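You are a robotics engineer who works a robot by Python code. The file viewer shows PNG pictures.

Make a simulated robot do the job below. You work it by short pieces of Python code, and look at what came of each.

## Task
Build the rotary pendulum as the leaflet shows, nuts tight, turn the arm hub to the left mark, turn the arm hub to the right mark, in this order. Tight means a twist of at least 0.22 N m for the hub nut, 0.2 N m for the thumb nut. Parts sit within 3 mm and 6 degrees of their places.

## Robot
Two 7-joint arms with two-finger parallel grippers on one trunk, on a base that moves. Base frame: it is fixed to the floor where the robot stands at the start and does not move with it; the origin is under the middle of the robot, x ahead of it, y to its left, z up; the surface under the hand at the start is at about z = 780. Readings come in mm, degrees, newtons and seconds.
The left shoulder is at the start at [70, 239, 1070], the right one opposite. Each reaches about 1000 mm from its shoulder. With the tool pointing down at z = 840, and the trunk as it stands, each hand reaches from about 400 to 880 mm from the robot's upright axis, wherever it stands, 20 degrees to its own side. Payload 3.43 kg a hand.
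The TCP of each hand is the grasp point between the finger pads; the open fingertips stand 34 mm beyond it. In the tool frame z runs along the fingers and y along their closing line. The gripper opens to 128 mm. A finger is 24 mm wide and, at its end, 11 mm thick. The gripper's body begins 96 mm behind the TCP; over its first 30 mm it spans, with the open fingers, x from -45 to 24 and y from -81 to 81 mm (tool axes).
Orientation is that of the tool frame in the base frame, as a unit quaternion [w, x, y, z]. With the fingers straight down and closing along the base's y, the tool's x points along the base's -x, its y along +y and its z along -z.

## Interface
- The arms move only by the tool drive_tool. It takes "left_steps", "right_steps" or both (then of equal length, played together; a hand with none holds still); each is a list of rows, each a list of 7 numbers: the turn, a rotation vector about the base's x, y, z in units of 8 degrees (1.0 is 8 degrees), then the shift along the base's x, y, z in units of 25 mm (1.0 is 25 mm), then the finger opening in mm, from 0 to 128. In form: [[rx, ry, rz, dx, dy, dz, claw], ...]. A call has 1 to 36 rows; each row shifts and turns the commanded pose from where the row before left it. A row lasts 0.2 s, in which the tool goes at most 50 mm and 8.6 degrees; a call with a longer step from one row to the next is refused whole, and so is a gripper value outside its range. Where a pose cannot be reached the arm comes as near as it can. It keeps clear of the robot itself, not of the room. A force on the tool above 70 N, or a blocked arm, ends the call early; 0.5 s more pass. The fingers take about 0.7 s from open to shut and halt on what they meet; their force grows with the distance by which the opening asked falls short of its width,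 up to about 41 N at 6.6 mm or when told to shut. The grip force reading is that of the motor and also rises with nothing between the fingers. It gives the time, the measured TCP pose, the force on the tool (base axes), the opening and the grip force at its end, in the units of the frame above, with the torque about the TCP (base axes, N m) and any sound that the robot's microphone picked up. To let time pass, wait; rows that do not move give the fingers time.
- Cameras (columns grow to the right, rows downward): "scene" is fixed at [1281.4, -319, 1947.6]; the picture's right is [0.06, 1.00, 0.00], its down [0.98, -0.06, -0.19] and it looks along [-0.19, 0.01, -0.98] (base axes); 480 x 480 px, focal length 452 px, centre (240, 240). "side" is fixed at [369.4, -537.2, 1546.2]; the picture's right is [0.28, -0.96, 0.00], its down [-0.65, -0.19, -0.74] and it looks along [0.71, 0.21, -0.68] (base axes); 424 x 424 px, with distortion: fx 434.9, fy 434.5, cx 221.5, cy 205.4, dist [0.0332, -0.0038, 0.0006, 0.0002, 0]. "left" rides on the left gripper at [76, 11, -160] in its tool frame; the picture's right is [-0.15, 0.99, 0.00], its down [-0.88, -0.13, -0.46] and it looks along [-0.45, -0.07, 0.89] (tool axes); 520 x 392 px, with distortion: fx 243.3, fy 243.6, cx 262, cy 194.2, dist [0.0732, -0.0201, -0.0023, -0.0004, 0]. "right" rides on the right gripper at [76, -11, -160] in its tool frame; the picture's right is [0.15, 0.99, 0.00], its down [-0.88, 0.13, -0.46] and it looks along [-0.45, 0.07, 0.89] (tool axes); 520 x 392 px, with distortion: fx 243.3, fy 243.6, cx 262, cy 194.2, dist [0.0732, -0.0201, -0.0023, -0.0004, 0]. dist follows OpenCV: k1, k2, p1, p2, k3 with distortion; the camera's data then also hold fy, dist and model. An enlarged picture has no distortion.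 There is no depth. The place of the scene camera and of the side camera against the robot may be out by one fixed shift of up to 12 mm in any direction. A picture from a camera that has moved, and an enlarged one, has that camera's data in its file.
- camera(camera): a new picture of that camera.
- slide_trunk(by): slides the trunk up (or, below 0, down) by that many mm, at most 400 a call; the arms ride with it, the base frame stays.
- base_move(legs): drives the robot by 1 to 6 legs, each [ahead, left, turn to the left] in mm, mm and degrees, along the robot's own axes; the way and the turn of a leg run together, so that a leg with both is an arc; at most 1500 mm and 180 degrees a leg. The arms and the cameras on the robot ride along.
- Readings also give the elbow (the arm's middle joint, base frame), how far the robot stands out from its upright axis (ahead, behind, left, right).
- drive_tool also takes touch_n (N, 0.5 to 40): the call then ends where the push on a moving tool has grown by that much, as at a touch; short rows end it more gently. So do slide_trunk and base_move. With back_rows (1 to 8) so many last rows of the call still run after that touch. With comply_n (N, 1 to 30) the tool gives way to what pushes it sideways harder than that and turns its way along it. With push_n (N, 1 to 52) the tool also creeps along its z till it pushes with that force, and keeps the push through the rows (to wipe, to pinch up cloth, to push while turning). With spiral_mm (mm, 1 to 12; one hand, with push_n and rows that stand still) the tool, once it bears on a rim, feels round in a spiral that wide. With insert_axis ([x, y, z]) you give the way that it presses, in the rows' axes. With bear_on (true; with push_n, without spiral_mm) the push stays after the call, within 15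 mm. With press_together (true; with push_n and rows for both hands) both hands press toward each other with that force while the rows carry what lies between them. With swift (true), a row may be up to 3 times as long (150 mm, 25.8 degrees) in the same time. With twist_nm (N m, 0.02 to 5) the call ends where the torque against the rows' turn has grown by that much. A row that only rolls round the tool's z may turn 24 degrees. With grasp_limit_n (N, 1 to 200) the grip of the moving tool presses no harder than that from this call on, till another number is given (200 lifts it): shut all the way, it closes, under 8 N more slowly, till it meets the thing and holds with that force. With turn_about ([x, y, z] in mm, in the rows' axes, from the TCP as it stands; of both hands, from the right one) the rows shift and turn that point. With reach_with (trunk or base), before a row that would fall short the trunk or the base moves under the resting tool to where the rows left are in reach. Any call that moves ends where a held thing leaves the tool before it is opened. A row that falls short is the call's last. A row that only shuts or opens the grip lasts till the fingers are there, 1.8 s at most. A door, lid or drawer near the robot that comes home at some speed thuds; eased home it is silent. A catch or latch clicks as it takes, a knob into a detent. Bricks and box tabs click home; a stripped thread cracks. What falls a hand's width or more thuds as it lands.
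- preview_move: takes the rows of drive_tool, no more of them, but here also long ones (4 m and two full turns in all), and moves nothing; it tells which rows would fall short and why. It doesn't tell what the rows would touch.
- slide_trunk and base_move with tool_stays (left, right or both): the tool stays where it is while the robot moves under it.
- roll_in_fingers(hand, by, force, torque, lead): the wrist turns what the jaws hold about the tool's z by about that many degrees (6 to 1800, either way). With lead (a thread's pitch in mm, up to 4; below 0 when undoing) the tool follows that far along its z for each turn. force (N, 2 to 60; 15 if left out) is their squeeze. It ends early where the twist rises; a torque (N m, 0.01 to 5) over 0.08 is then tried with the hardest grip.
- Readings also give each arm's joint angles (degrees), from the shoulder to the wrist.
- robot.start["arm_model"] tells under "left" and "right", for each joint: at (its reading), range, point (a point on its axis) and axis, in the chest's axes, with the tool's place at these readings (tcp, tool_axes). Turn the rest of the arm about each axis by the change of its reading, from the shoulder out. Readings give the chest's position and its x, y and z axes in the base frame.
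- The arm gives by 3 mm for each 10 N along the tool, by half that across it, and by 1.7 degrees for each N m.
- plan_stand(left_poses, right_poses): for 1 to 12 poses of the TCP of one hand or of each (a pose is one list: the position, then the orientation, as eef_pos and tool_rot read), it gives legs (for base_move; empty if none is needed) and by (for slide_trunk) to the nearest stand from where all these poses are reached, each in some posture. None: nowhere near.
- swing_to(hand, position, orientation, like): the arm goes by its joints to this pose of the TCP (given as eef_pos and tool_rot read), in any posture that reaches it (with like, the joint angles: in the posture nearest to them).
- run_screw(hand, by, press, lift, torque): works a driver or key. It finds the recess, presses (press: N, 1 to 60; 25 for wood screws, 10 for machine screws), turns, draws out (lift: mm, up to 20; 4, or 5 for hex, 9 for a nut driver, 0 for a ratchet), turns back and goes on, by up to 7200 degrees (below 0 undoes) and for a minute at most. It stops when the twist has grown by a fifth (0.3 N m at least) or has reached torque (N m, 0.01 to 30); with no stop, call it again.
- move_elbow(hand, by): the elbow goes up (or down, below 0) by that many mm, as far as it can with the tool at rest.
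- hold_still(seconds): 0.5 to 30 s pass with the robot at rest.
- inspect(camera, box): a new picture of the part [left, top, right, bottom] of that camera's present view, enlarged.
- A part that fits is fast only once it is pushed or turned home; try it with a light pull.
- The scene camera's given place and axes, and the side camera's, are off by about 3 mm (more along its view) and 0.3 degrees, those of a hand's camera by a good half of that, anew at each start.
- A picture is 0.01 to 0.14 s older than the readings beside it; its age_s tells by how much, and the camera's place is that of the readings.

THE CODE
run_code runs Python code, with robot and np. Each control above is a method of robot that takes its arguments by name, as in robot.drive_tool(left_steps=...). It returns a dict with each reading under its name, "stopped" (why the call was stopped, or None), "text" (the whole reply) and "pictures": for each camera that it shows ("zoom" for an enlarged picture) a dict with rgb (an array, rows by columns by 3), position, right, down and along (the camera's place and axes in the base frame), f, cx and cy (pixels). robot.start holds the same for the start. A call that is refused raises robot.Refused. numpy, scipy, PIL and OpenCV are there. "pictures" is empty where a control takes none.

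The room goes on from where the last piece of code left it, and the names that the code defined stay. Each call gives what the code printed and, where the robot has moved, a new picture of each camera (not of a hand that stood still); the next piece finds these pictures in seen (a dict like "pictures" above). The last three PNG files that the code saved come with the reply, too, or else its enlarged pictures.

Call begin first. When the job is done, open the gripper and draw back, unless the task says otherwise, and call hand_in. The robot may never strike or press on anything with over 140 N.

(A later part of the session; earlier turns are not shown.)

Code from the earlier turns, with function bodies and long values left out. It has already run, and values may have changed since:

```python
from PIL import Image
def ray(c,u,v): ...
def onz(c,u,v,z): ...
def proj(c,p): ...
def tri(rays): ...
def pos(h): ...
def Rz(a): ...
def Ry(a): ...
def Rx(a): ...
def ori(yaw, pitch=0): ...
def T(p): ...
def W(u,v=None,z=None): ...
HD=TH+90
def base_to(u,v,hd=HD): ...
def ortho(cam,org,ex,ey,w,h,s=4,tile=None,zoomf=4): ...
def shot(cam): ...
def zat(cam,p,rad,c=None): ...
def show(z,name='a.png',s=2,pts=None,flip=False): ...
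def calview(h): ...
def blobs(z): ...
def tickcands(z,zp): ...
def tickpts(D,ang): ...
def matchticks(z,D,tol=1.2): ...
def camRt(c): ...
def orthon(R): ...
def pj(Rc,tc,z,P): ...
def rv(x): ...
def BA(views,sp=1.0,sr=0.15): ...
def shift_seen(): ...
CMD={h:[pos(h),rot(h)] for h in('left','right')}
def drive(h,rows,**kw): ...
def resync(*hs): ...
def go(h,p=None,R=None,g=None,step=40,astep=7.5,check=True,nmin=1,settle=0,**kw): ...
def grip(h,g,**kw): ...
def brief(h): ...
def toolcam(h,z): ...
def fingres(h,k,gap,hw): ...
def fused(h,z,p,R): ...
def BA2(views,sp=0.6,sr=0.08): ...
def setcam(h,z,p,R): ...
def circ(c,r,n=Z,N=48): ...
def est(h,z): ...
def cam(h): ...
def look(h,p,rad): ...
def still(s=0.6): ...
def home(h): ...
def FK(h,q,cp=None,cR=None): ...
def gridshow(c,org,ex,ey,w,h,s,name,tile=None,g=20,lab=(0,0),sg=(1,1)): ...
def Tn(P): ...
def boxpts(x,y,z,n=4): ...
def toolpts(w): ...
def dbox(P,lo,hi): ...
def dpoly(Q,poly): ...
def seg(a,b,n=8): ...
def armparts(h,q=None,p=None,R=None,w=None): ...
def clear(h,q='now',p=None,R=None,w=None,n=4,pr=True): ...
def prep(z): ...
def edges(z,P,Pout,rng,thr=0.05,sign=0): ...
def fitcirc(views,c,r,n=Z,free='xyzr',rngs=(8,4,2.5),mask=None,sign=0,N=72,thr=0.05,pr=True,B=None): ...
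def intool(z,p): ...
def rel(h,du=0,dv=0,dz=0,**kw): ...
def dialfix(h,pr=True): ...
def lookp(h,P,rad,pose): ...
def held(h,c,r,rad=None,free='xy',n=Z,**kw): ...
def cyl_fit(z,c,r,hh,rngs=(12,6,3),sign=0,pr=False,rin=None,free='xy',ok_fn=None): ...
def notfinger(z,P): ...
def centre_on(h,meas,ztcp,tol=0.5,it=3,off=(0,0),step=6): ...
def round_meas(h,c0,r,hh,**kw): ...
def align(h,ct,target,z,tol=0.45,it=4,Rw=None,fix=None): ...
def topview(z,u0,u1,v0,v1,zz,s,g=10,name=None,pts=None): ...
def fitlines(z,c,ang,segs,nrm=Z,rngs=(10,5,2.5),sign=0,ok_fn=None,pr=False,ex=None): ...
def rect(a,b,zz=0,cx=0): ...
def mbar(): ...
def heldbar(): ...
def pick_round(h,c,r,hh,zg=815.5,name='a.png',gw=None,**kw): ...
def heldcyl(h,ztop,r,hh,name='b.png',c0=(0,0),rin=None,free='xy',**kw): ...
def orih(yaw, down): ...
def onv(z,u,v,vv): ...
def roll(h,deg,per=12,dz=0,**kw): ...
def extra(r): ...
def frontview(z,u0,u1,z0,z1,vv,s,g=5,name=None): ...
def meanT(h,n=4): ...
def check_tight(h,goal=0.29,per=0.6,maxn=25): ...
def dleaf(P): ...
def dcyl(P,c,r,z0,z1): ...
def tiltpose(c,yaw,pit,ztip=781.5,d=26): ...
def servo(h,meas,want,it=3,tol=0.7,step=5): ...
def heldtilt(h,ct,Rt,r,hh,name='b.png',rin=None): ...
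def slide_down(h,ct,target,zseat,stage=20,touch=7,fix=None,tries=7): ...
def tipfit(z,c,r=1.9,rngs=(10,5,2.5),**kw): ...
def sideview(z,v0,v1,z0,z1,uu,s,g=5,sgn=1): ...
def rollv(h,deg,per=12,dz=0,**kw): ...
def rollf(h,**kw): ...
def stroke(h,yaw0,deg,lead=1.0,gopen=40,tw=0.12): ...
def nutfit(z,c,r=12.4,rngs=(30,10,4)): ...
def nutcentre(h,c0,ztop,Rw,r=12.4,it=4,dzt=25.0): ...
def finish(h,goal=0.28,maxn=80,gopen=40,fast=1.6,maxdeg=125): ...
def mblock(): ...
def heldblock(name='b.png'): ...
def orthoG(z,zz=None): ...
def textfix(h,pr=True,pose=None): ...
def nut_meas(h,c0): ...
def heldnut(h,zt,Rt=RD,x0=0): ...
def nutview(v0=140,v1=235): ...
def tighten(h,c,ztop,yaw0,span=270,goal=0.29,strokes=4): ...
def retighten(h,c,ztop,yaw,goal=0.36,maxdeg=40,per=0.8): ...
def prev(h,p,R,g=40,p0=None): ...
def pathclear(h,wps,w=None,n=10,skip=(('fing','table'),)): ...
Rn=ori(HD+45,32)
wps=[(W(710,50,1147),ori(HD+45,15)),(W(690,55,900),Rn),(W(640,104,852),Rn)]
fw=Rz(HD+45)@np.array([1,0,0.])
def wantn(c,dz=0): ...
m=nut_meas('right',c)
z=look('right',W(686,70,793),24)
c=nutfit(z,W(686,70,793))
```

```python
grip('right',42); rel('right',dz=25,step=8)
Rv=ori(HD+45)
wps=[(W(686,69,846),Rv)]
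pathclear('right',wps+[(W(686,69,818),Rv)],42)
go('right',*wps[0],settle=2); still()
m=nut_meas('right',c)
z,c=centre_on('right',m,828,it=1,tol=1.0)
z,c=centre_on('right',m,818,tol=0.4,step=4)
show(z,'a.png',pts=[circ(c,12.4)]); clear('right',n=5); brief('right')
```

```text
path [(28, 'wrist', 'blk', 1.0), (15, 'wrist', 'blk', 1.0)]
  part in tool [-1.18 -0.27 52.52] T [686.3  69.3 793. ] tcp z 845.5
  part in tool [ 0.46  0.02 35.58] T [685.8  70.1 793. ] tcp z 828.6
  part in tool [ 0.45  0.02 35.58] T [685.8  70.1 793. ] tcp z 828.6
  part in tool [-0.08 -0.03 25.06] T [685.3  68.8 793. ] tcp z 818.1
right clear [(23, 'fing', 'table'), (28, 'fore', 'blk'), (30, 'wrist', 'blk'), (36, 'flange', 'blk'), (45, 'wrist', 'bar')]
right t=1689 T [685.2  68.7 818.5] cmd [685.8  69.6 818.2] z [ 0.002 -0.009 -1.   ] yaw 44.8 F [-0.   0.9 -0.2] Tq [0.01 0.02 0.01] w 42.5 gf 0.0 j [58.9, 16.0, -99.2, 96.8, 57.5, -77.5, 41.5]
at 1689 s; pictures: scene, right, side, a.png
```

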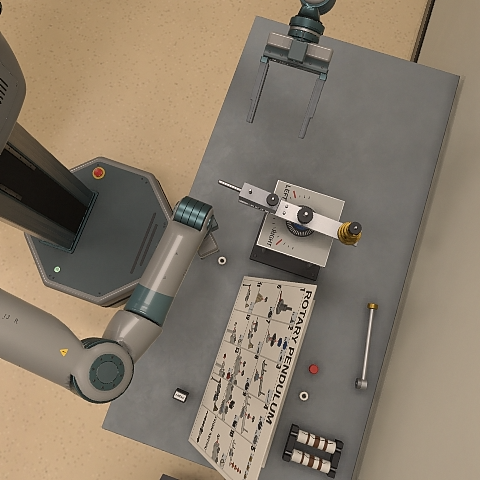

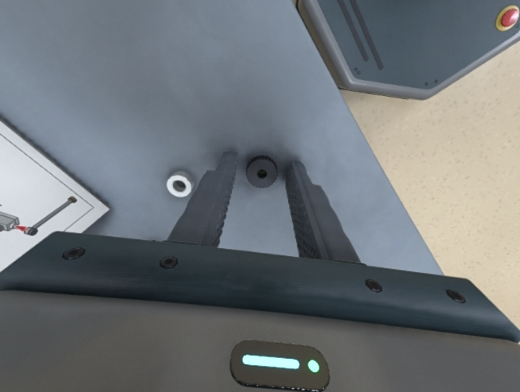

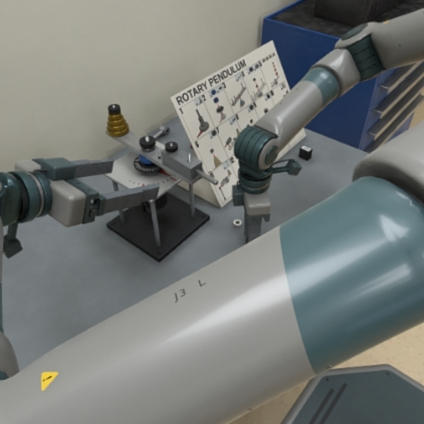

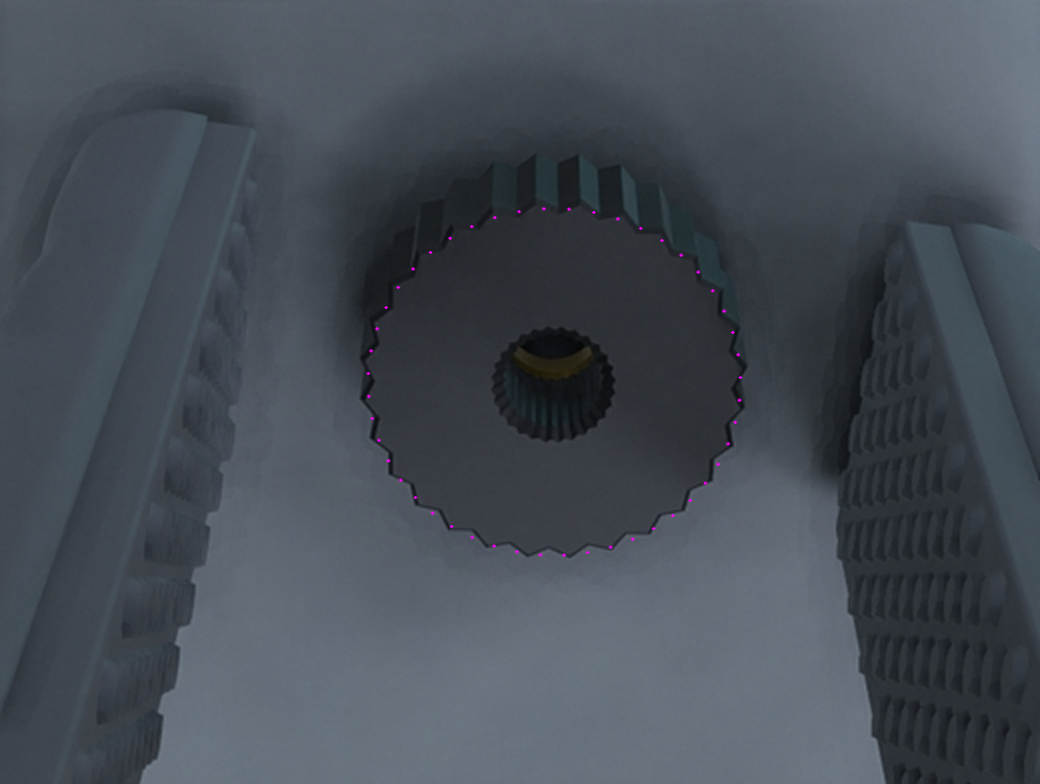

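```python
grip('right',0); still(0.5); brief('right')
rel('right',dz=15,step=5)
ctn=heldnut('right',25.0)
R90=ori(HD+90)
wps=[(W(730,50,900),Rv),(W(730,70,1115),Rv),(W(600,162,1115),R90)]
if pathclear('right',wps,25)>15:
    for p,R in wps: go('right',p,R,step=30); clear('right')
    go('right',settle=2); still(); brief('right')
    p,R=textfix('right'); print(T(p))
    z=lookp('right',W(600,175,1045),45,(p,R)); show(z,'a.png',pts=[circ(W(596,162.7,1052),1.9),circ(W(598.2,212.4,1047.5),12.4)])
```

```text
right t=1690 T [686.   70.1 819. ] cmd [685.8  69.7 818.4] z [ 0.004 -0.009 -1.   ] yaw 44.8 F [-0.1 -0.3  1.5] Tq [ 0.02  0.03 -0.04] w 24.2 gf 41.0 j [58.9, 16.0, -99.2, 96.8, 57.6, -77.5, 41.4]
held [-0.13  0.06 25.  ]
path [(21, 'wrist', 'blk', 0.0), (73, 'box', 'blk', 0.0), (44, 'fing', 'blk', 0.8)]
right clear [(72, 'box', 'blk'), (82, 'body', 'blk'), (90, 'flange', 'blk'), (96, 'box', 'bar')]
right clear [(123, 'fing', 'blk'), (145, 'fing', 'bar'), (173, 'body', 'blk'), (175, 'box', 'blk')]
right clear [(45, 'fing', 'blk'), (46, 'fing', 'bar'), (116, 'fing', 'shaft'), (139, 'body', 'blk')]
right t=1698 T [ 599.2  161.5 1114.7] cmd [ 599.9  162.  1115. ] z [-0.004 -0.003 -1.   ] yaw 89.7 F [ 0.7 -0.3 -0.1] Tq [-0.01 -0.    0.  ] w 24.2 gf 40.5 j [84.3, 5.7, -85.2, 90.8, 84.3, -94.1, -5.7]
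textfix 117 u range 125.0 [ 0.02 -0.74 -0.88 -0.09 -0.07 -0.04] rms 0.63
[ 599.545  161.469 1113.589]
at 1698 s; pictures: scene, right, side, b.png, a.png
```

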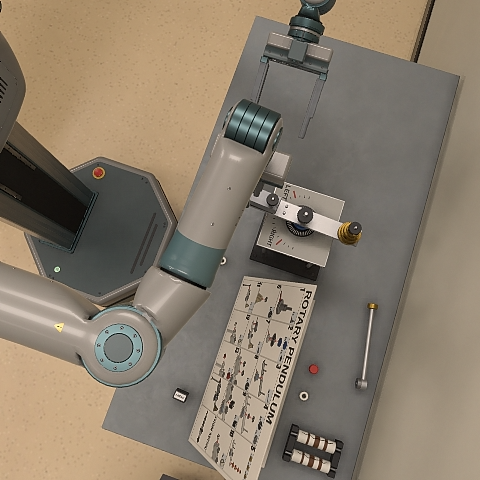

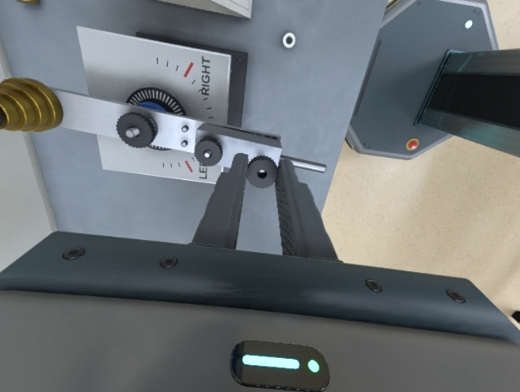

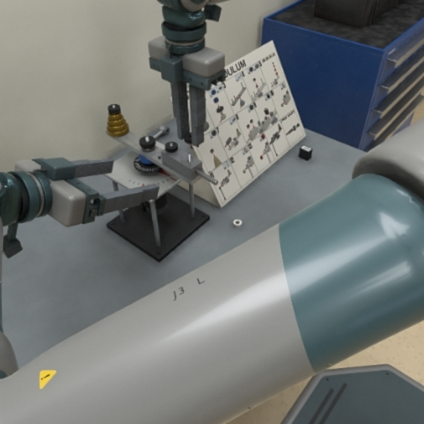

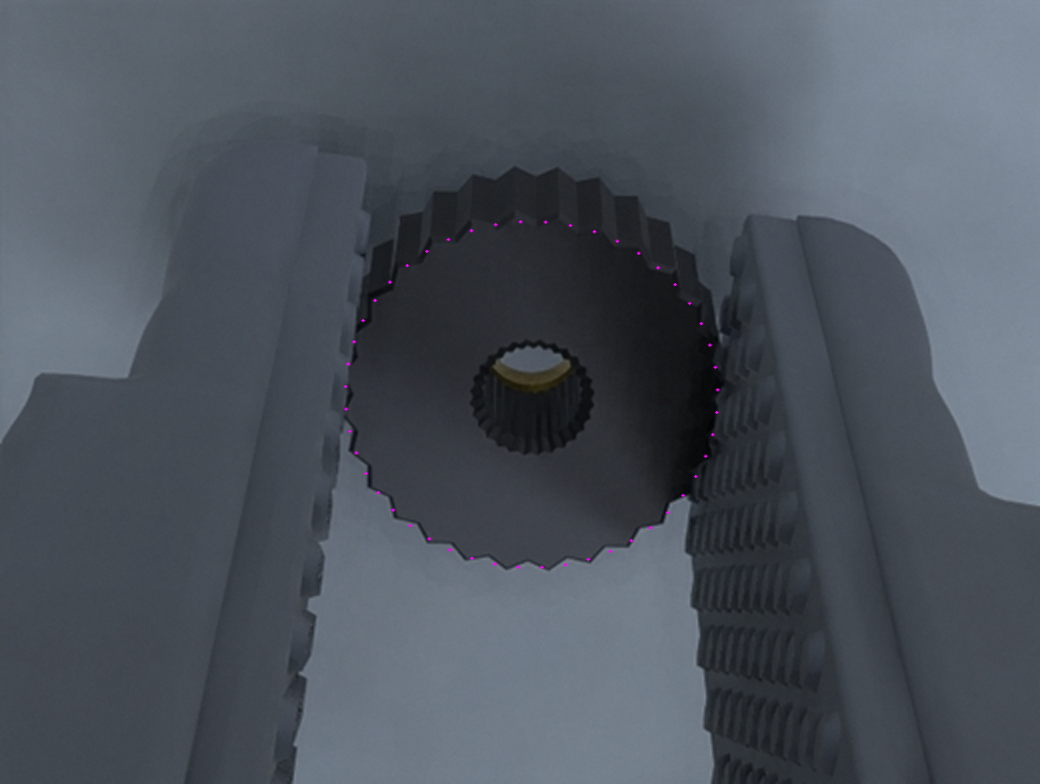

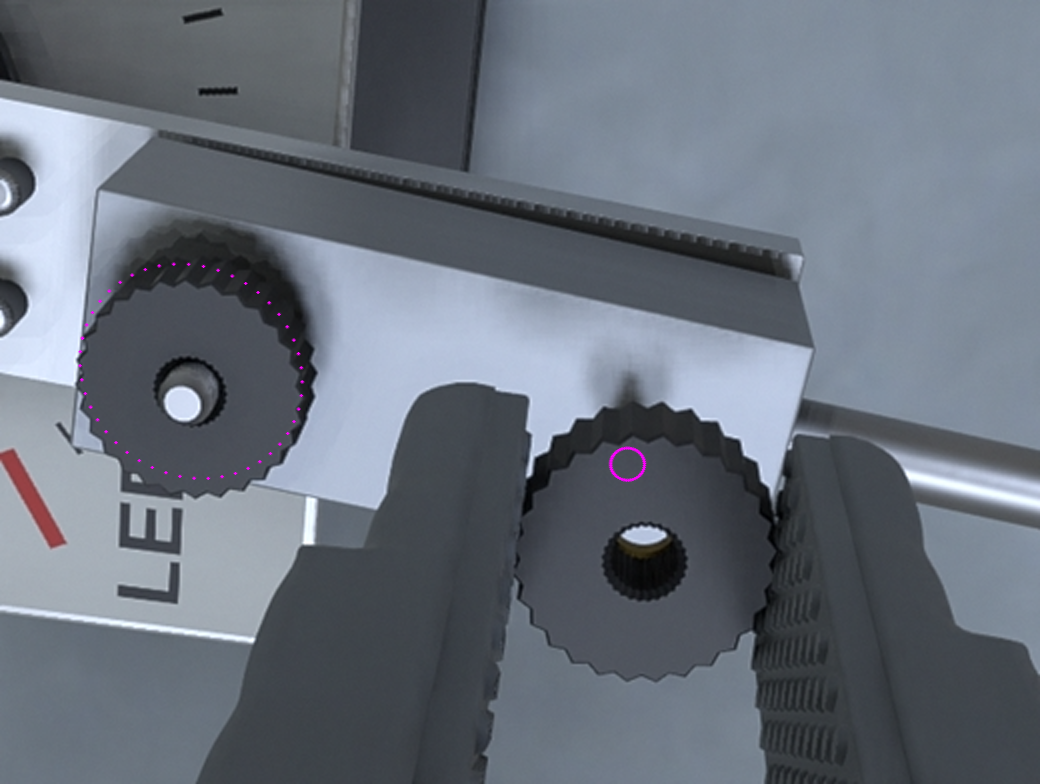

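```python
rel('right',du=0,dv=-45,dz=10,settle=2); still()
p,R=textfix('right'); zr=lookp('right',W(600,185,1025),55,(p,R)); show(zr,'a.png')
zl=look('left',W(590,180,1020),55); show(zl,'b.png',flip=True)
Image.fromarray(sideview(zl,125,245,985,1060,584,8)).save('c.png')
```

```text
textfix 108 u range 125.0 [ 0.28 -0.85 -0.84 -0.08 -0.06 -0.07] rms 0.63
at 1700 s; pictures: scene, right, side, a.png, b.png, c.png
```

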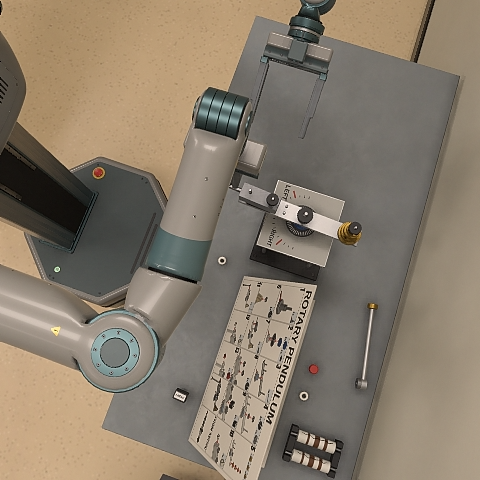

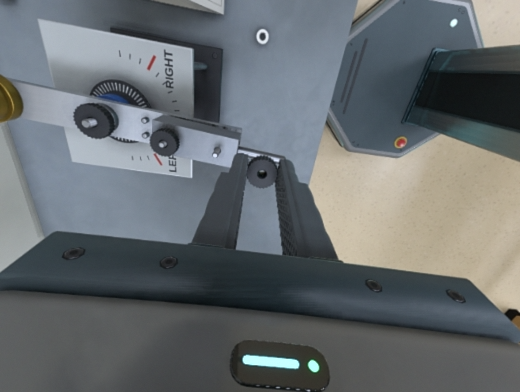

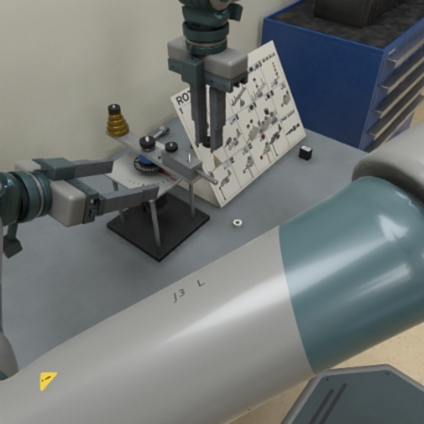

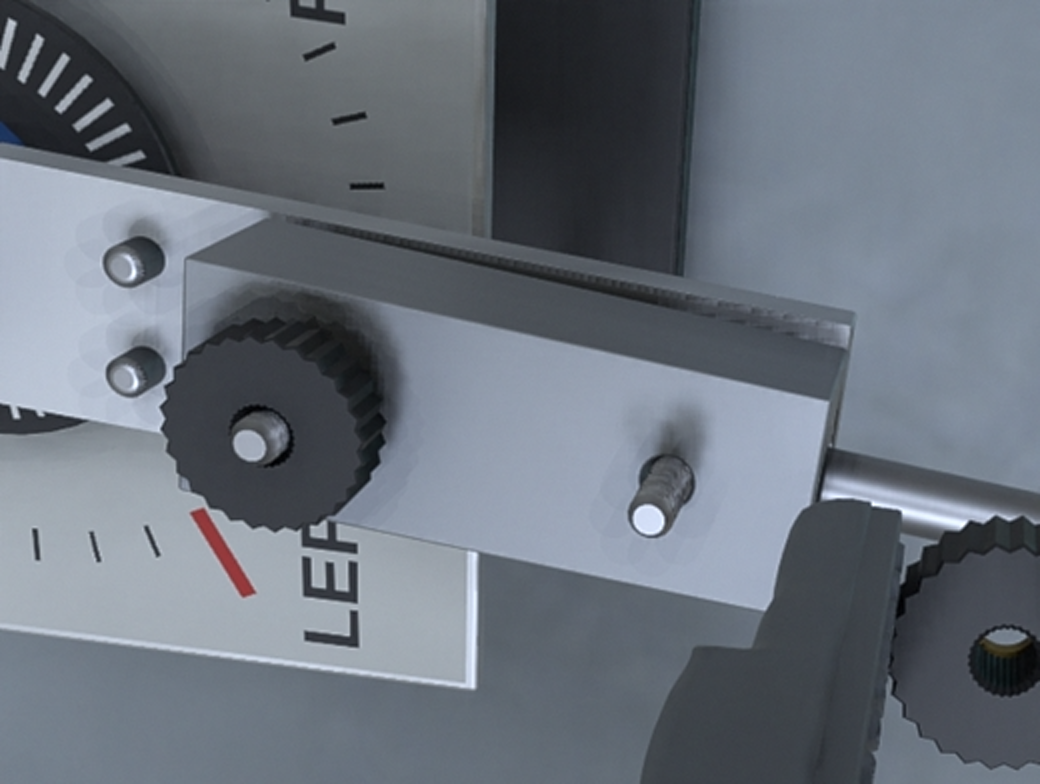

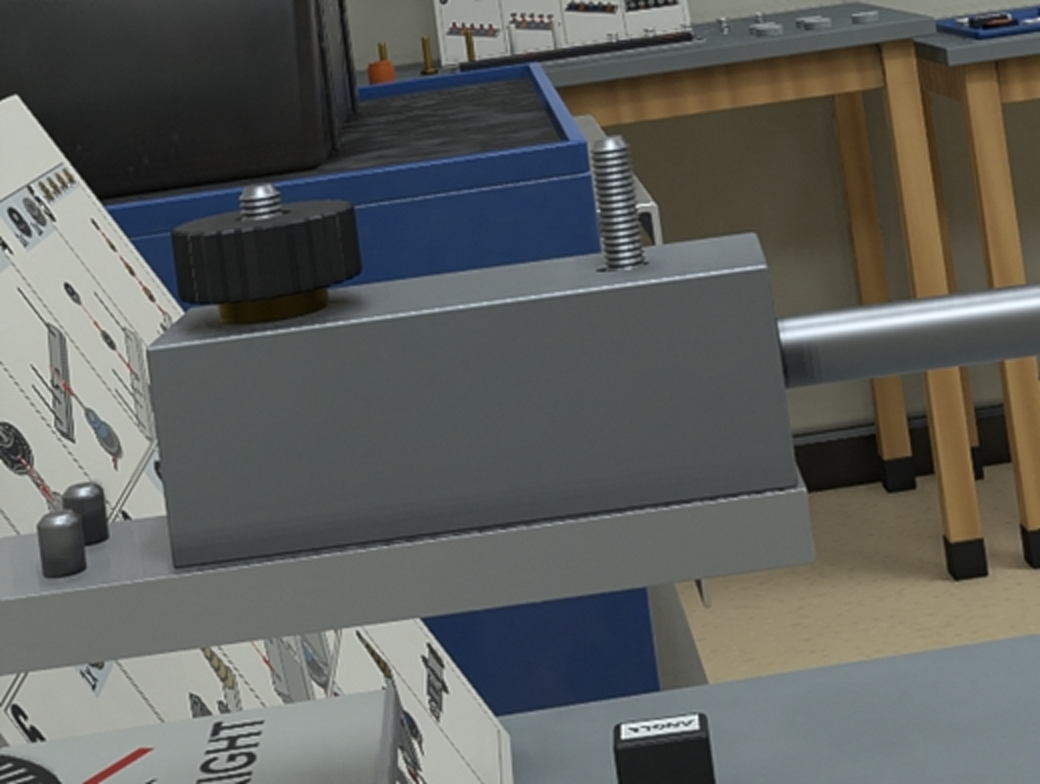

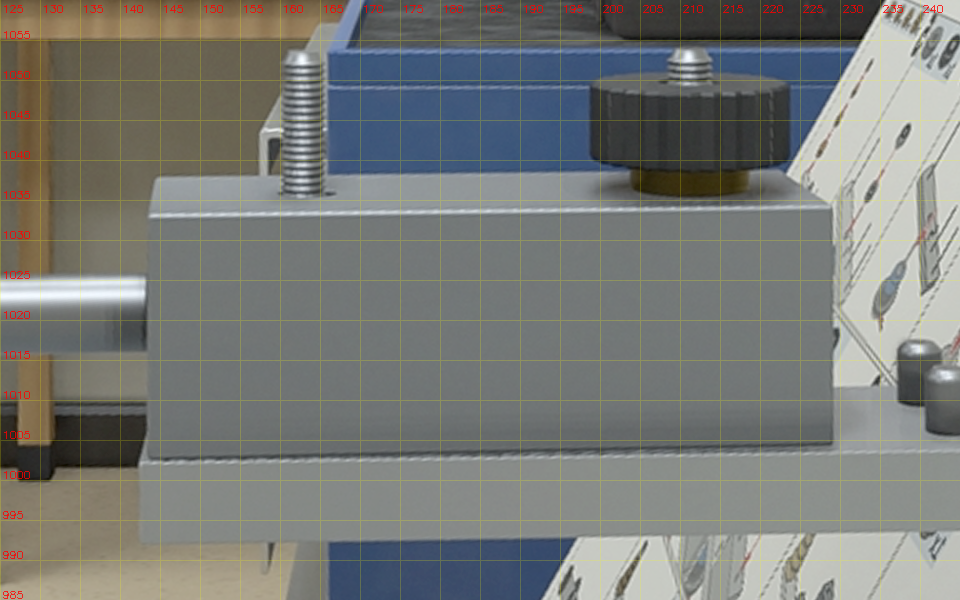

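```python
a=topview(zr,565,635,130,260,1004.3,7,g=5); b=topview(zr,565,635,130,260,1034.3,7,g=5)
Image.fromarray(np.hstack([a,b])).save('a.png')
```

```text
at 1700 s; pictures: a.png
```

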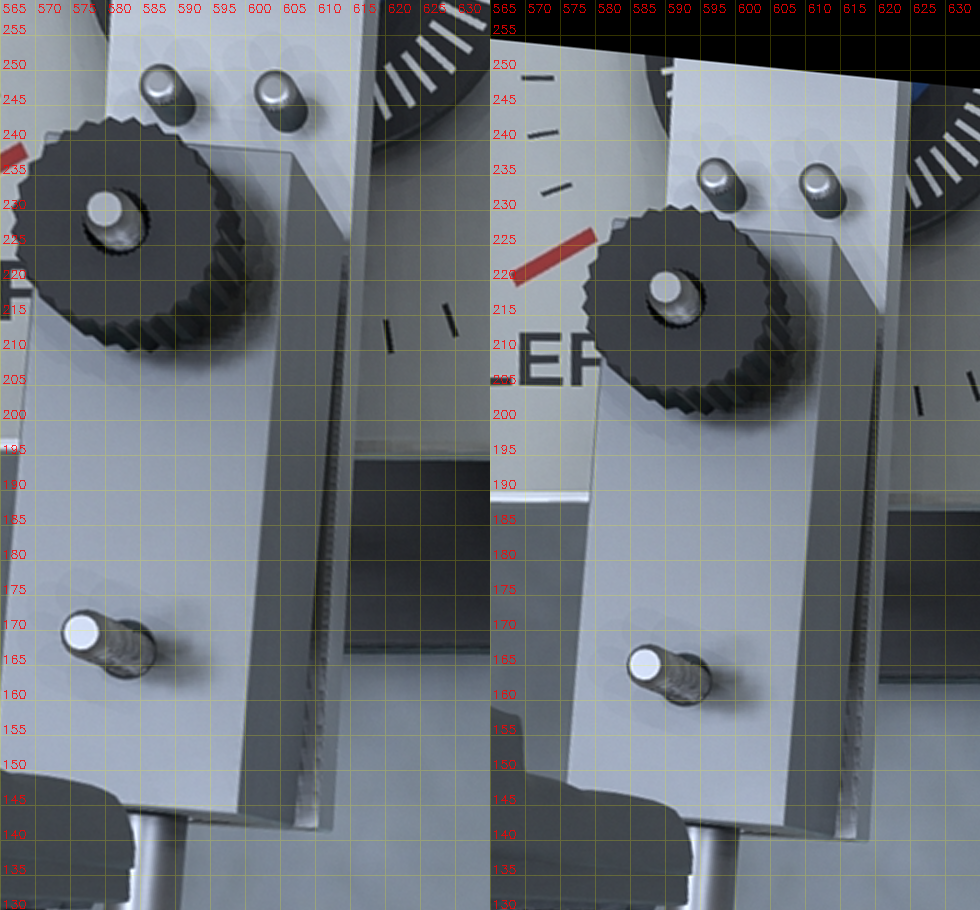

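```python
c0=onz(zr,649/2,519/2,1051.5); print(T(c0))
SA=tipfit(zr,c0,sign=-1); print(T(SA))
ql=proj(zl,W(584,162.8,1053.6)); 
pt,res=tri([ray(zr,*proj(zr,SA)),ray(zl,*ql)]); print(T(pt),res)
go('right',W(*T(SA)[:2],1112)+0,R90,step=15,settle=2); rel('right',du=14,dv=0,settle=2); still()
p,R=textfix('right'); z2=lookp('right',SA,24,(p,R)); S2=tipfit(z2,SA,sign=-1); show(z2,'a.png',pts=[circ(S2,1.9)])
pt,res=tri([ray(zr,*proj(zr,SA)),ray(z2,*proj(z2,S2))]); print(T(pt),res)
```

```text
[ 593.266  162.405 1051.5  ]
circle [ 593.18  162.39 1051.5 ] d=3.80 inl 32/32 rms 0.35
[ 593.184  162.392 1051.5  ]
[ 593.588  162.228 1052.655] [0.012421475828591039, 0.01242147582862392]
textfix 114 u range 125.0 [-0.76  0.03 -0.36 -0.08 -0.03 -0.04] rms 0.64
circle [ 593.5   161.56 1051.5 ] d=3.80 inl 13/32 rms 0.36
[ 594.653  161.787 1054.988] [0.2419605739405873, 0.24196057394056936]
at 1702 s; pictures: scene, right, side, a.png
```

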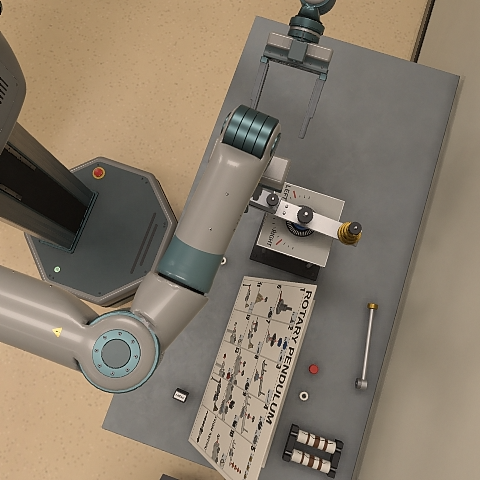

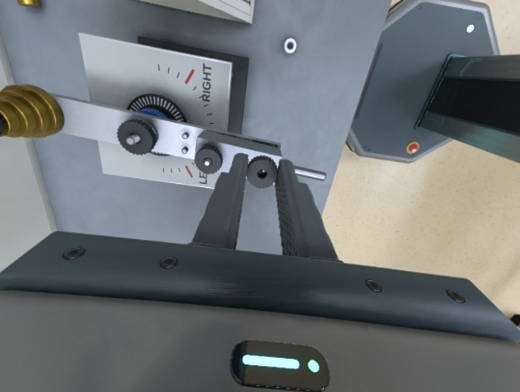

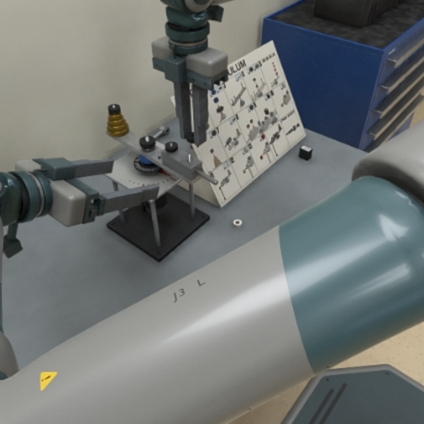

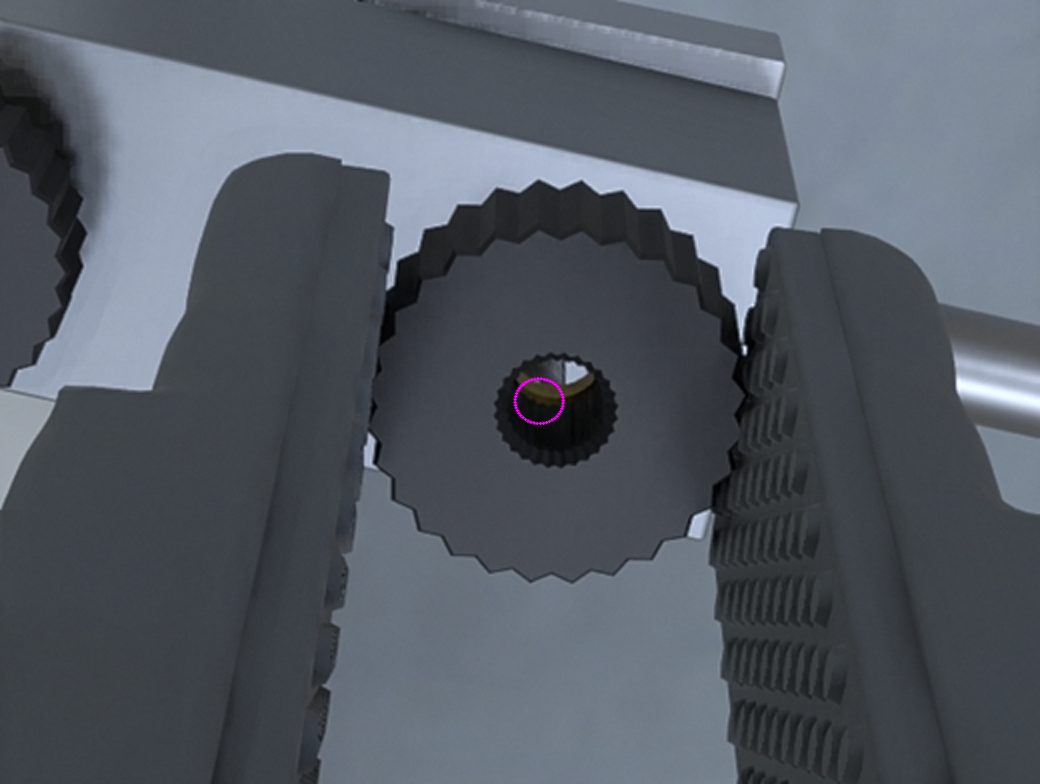

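```python
go('right',W(594,192,1115),ori(HD+10),step=15,settle=2); still()
p,R=textfix('right'); z2=lookp('right',SA,24,(p,R)); S2=tipfit(z2,SA,sign=-1); show(z2,'a.png',pts=[circ(S2,1.9)])
pt,res=tri([ray(zr,*proj(zr,SA)),ray(z2,*proj(z2,S2))]); print(T(pt),res); clear('right')
```

```text
textfix 121 u range 147.0 [-1.17 -0.05  0.06  0.03  0.06 -0.05] rms 0.29
circle [ 593.11  162.81 1051.5 ] d=3.80 inl 17/32 rms 0.40
[ 593.141  162.6   1051.504] [0.2077881272271727, 0.2077881272271381]
right clear [(44, 'fing', 'blk'), (45, 'fing', 'bar'), (95, 'fing', 'shaft'), (139, 'body', 'blk')]
at 1706 s; pictures: scene, right, side, a.png
```

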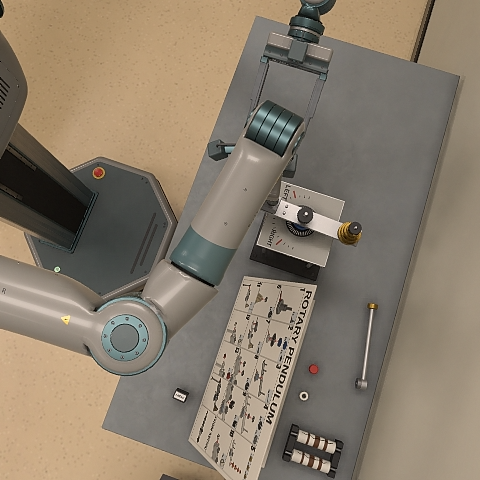

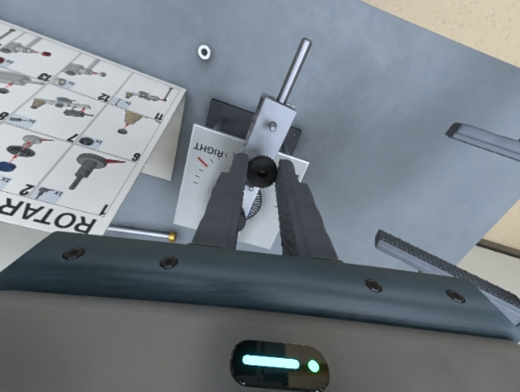

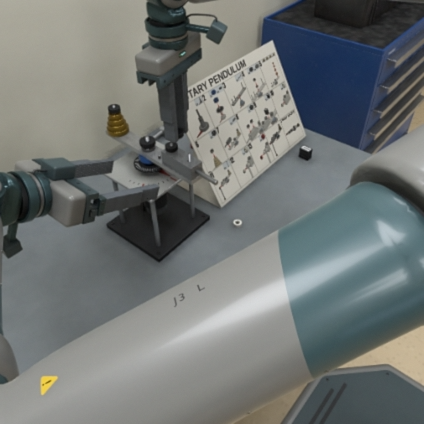

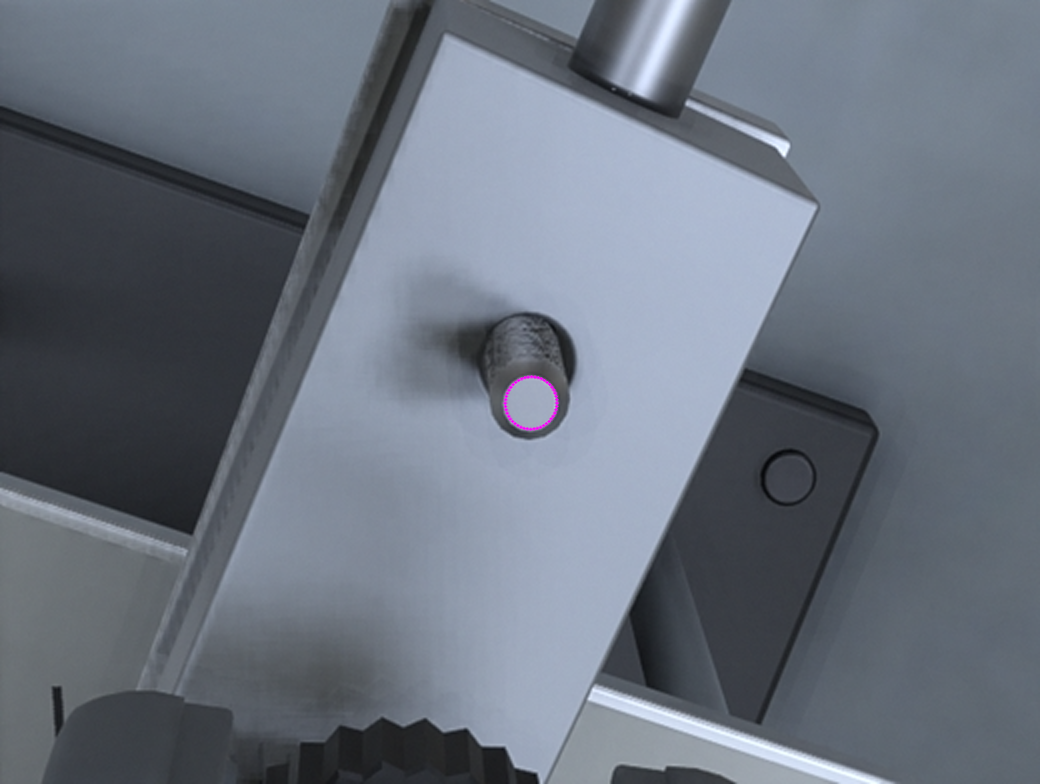

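```python
SA=pt.copy()
go('right',W(593.2,162.6,1106),R90,step=15,settle=2); still()
ctn=heldnut('right',25.0)
ct=np.array([ctn[0],ctn[1],37.8])
p,R=align('right',ct,SA,1094,tol=0.35,it=5,Rw=R90,fix=textfix)
PL=est('left',shot('left'))
Image.fromarray(sideview(lookp('left',W(593,180,1045),36,PL),140,235,1020,1090,593,8)).save('a.png'); brief('right')
```

```text
held [-0.1   0.03 25.  ]
  err [ 0.08 -0.25] z 1104.2
  err [-0.16  0.07] z 1094.9
right t=1711 T [ 594.3  163.1 1095.3] cmd [ 593.8  162.9 1095.7] z [-0.002  0.002 -1.   ] yaw 90.3 F [ 0.3 -0.1  0.2] Tq [0.01 0.01 0.01] w 24.2 gf 41.6 j [83.4, 4.9, -85.7, 90.0, 83.1, -93.6, -6.2]
at 1711 s; pictures: scene, right, side, b.png, a.png
```

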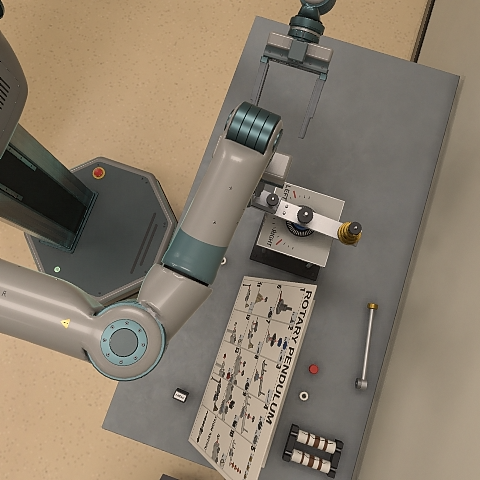

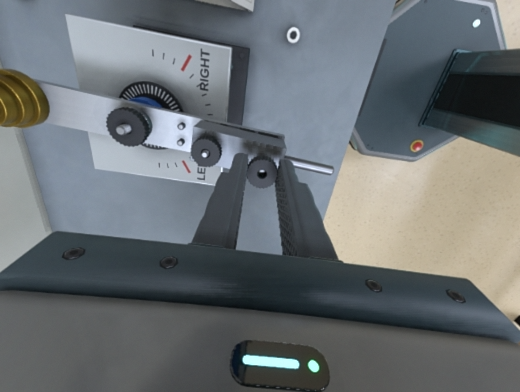

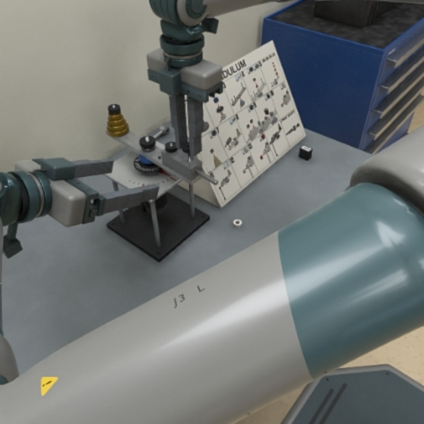

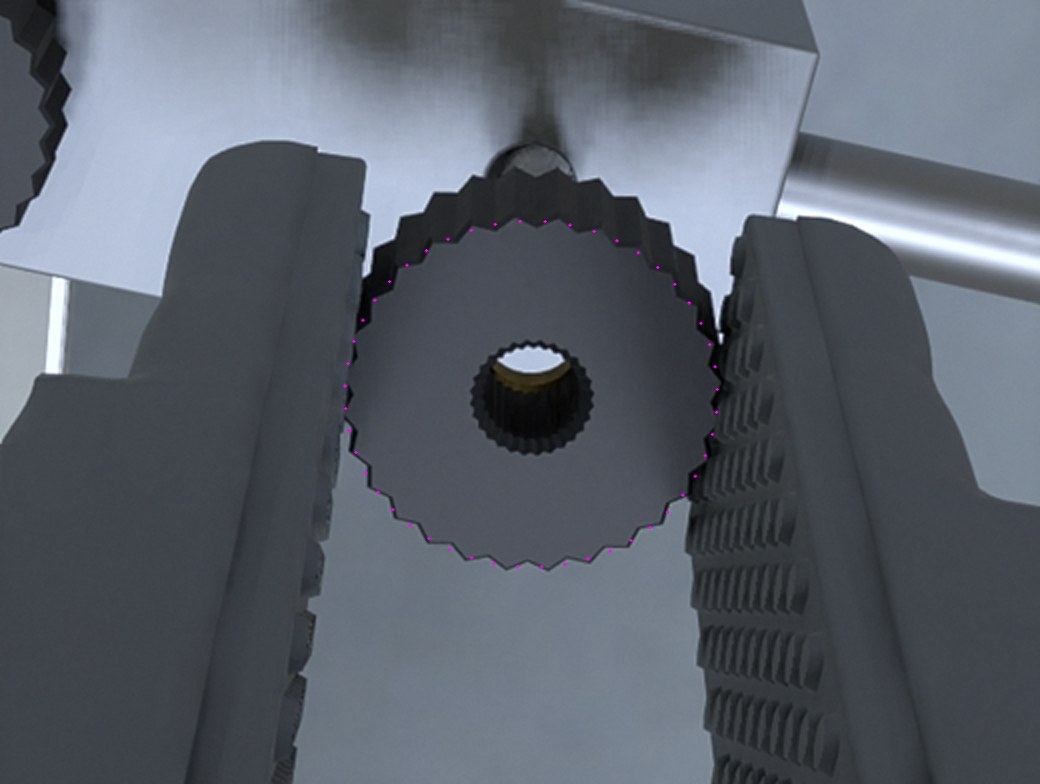

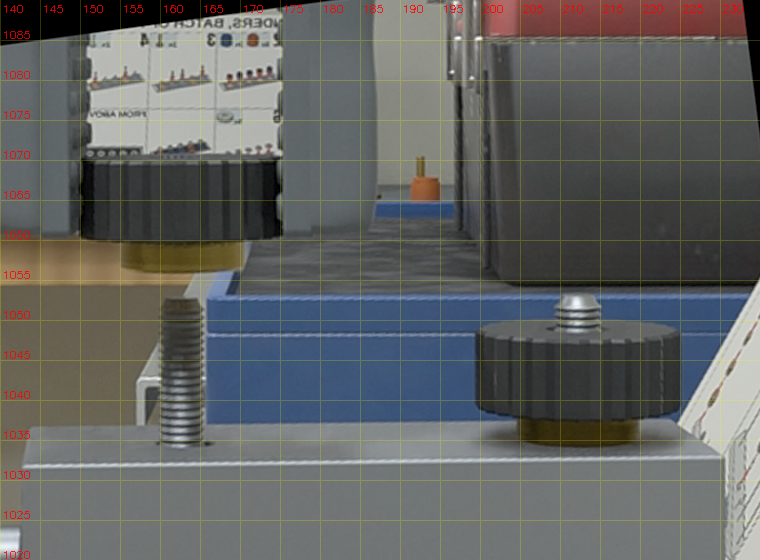

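```python
def nv(): return sideview(lookp('left',W(593,186,1045),36,PL),140,235,1020,1075,593,8)
go('right',CMD['right'][0]+[0,0,-22],step=1,touch_n=5,check=False); still(); brief('right')
a=nv()
if pos('right')[2]<1081:
    rollv('right',120,push_n=3,twist_nm=0.15); still(); brief('right')
Image.fromarray(np.vstack([a,nv()])).save('a.png')
```

```text
STOPPED: stopped in row 22 (right hand): the force on the tool changed by as much as was asked; the commanded pose now lies on the row's line, as far along as the tool got
right t=1716 T [ 594.3  162.9 1077.5] cmd [ 594.2  162.9 1077.5] z [-0.002  0.002 -1.   ] yaw 90.3 F [-1.4 -1.4 -0.1] Tq [-0.    0.01  0.03] w 24.2 gf 40.5 j [82.5, 5.0, -87.2, 89.7, 82.2, -91.9, -6.5]
right t=1720 T [ 594.6  162.9 1077. ] cmd [ 594.4  162.8 1077. ] z [ 0.003 -0.003 -1.   ] yaw -30.1 F [-0.8  1.   2. ] Tq [0.02 0.03 0.02] w 24.2 gf 40.9 j [75.8, 4.1, -78.3, 89.5, 75.3, -100.2, 112.1]
at 1720 s; pictures: scene, right, side, a.png
```

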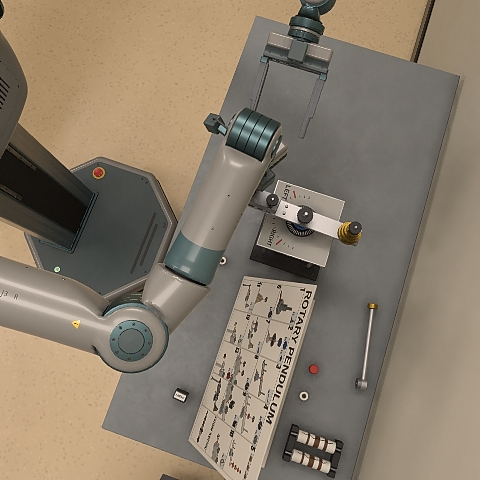

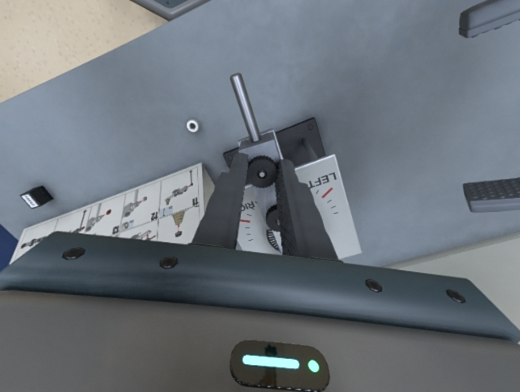

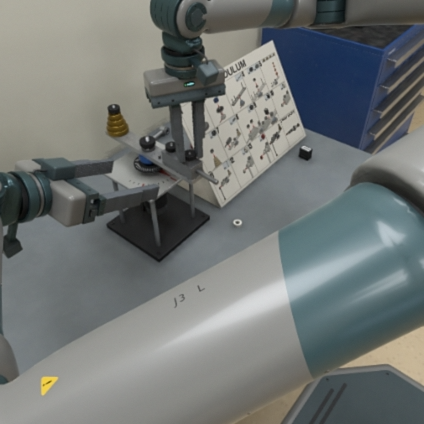

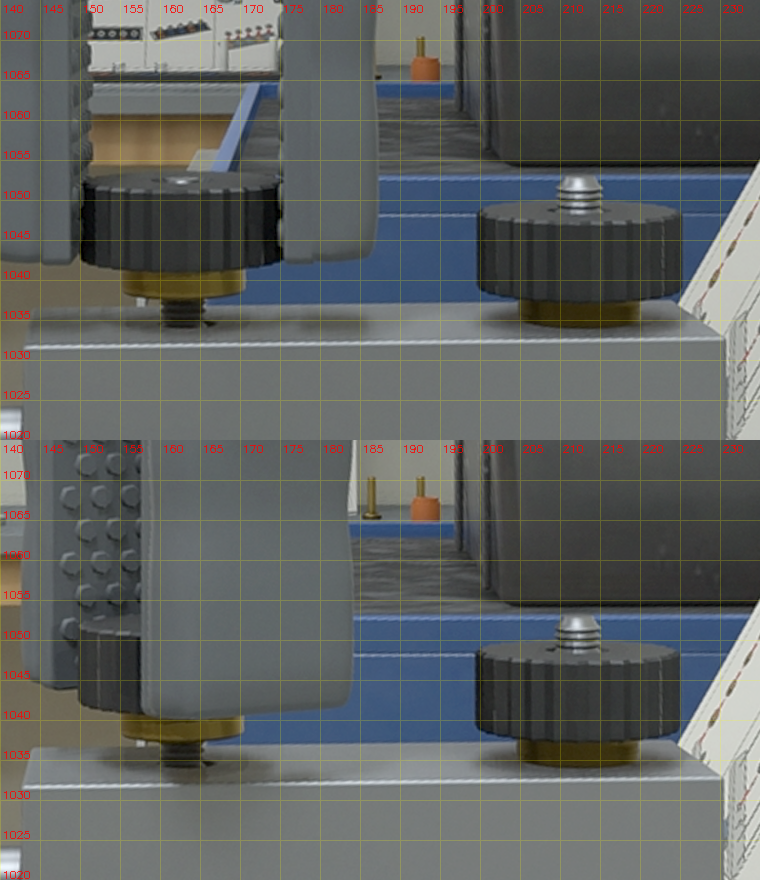

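```python
grip('right',38); still(); resync('right')
go('right',None,ori(HD+40),settle=2)
z,cA=nutcentre('right',SA,1051.3,ori(HD+40)); 
rollf('right',by=900,force=12,lead=1.0)
Image.fromarray(nv()).save('a.png')
```

```text
part in tool [-0.04 -0.48 24.59] T [ 594.7  163.6 1051.3] tcp z 1075.9
   > fingers rolled: 900.0
   > strokes: 7
right t=1785 T [ 594.6  162.2 1073.1] cmd [ 594.6  162.2 1073.1] z [-0.001  0.004 -1.   ] yaw 39.7 F [ 0.8 -0.9  0.6] Tq [ 0.02  0.03 -0.01] w 40.2 gf 0.1 j [68.8, 2.3, -69.6, 89.8, 67.1, -107.8, 39.5]
at 1785 s; pictures: scene, right, side, a.png
```

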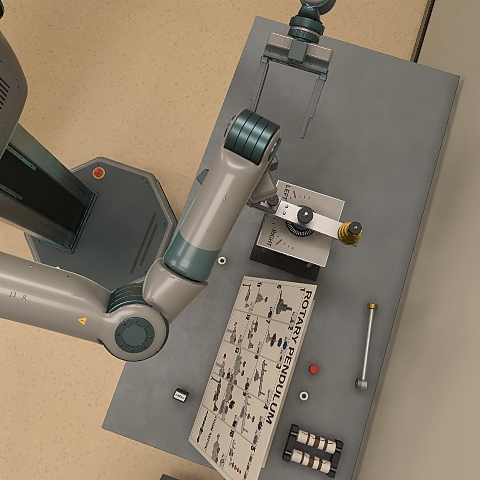

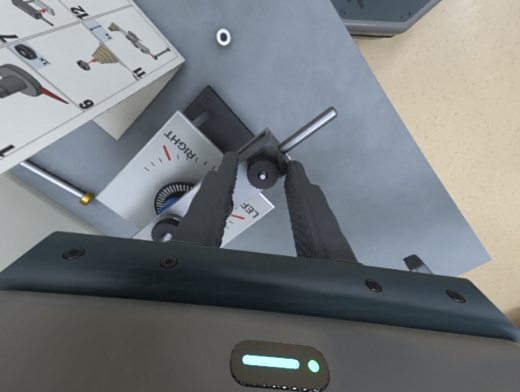

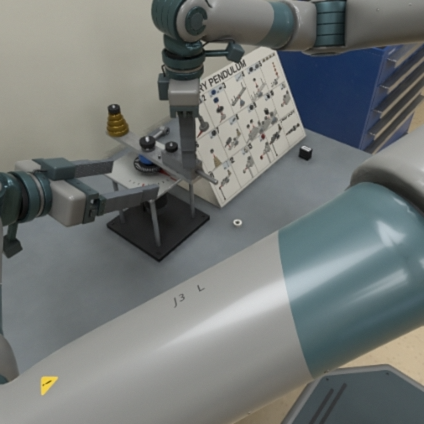

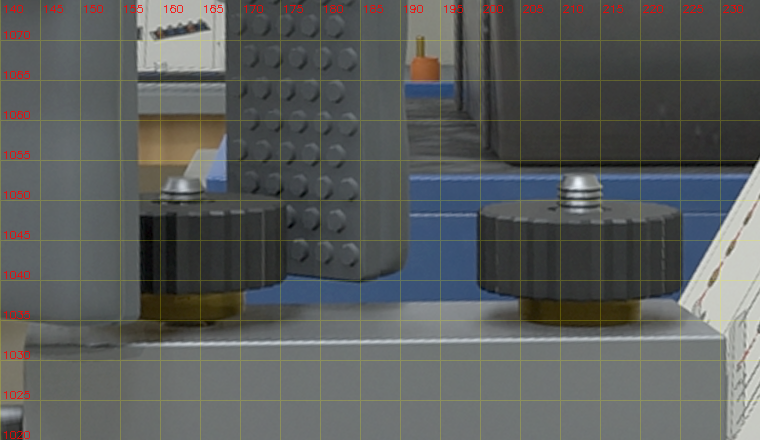

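```python
rel('right',dz=28,step=8)
go('right',W(597.3,212.7,1101),ori(HD-20),step=10,settle=2); still()
m=nut_meas('right',W(597,212.7,1047.5))
z,cB=centre_on('right',m,1090,it=1,tol=0.8)
z,cB=centre_on('right',m,1072.8,tol=0.4,it=4,step=4)
show(z,'b.png',pts=[circ(cB,12.4)])
grip('right',0); still(0.5); log=[]; tot=0
while tot<170:
    t,f,o=meanT('right',1); log.append('%.0f:%.2f'%(tot,t[2]))
    if abs(t[2])>0.44 or (tot>40 and all(abs(float(x.split(':')[1]))<0.06 for x in log[-4:])): break
    per=2 if tot<12 else 8; tot+=per; p,R=CMD['right']
    drive('right',[[0,0,per/8,0,0,per/360/25,0]]); CMD['right']=[p+[0,0,per/360],Rz(per)@R]
print(' '.join(log),f.round(1)); grip('right',40); brief('right')
Image.fromarray(nv()).save('a.png')
```

```text
part in tool [ 0.95  0.81 53.17] T [ 596.   214.1 1047.5] tcp z 1100.7
  part in tool [-0.13  0.35 42.25] T [ 596.6  212.9 1047.5] tcp z 1089.7
  part in tool [-0.15  0.38 42.25] T [ 596.5  212.9 1047.5] tcp z 1089.7
  part in tool [-0.32 -0.94 27.08] T [ 596.6  213.4 1047.5] tcp z 1074.6
  part in tool [ 0.09  0.44 24.89] T [ 596.9  214.8 1047.5] tcp z 1072.4
off command [-0.425 -4.634 -0.16 ] [-0.557  0.059 -0.657]
off command [ 0.275 -4.734 -1.182] [-0.535 -0.09  -0.707]
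off command [-0.725 -5.334 -0.404] [-0.631 -0.147 -0.812]
off command [-0.225 -6.434  0.374] [-0.863 -0.138 -0.557]
off command [-0.325 -6.934  0.351] [-0.776 -0.044 -0.512]
0:-0.10 2:-0.16 4:-0.17 6:-0.17 8:-0.22 10:-0.19 12:-0.31 20:-0.16 28:-0.17 36:-0.21 44:-0.18 52:-0.06 60:-0.13 68:-0.16 76:-0.12 84:-0.15 92:-0.13 100:-0.11 108:-0.04 116:-0.19 124:-0.22 132:-0.28 140:-0.31 148:-0.32 156:-0.32 164:-0.30 [  6.3 -16.3   1.3]
off command [ 0.175 -7.534 -0.049] [-0.894  0.279 -0.366]
right t=1830 T [ 599.7  206.9 1072.4] cmd [ 597.5  212.1 1072.4] z [ 0.    -0.018 -1.   ] yaw -208.4 F [-1.1 -0.5  0.4] Tq [-0.04 -0.02 -0.01] w 39.5 gf 0.1 j [82.4, 3.7, -87.4, 79.9, 82.9, -90.9, -76.2]
at 1830 s; pictures: scene, right, side, b.png, a.png
```

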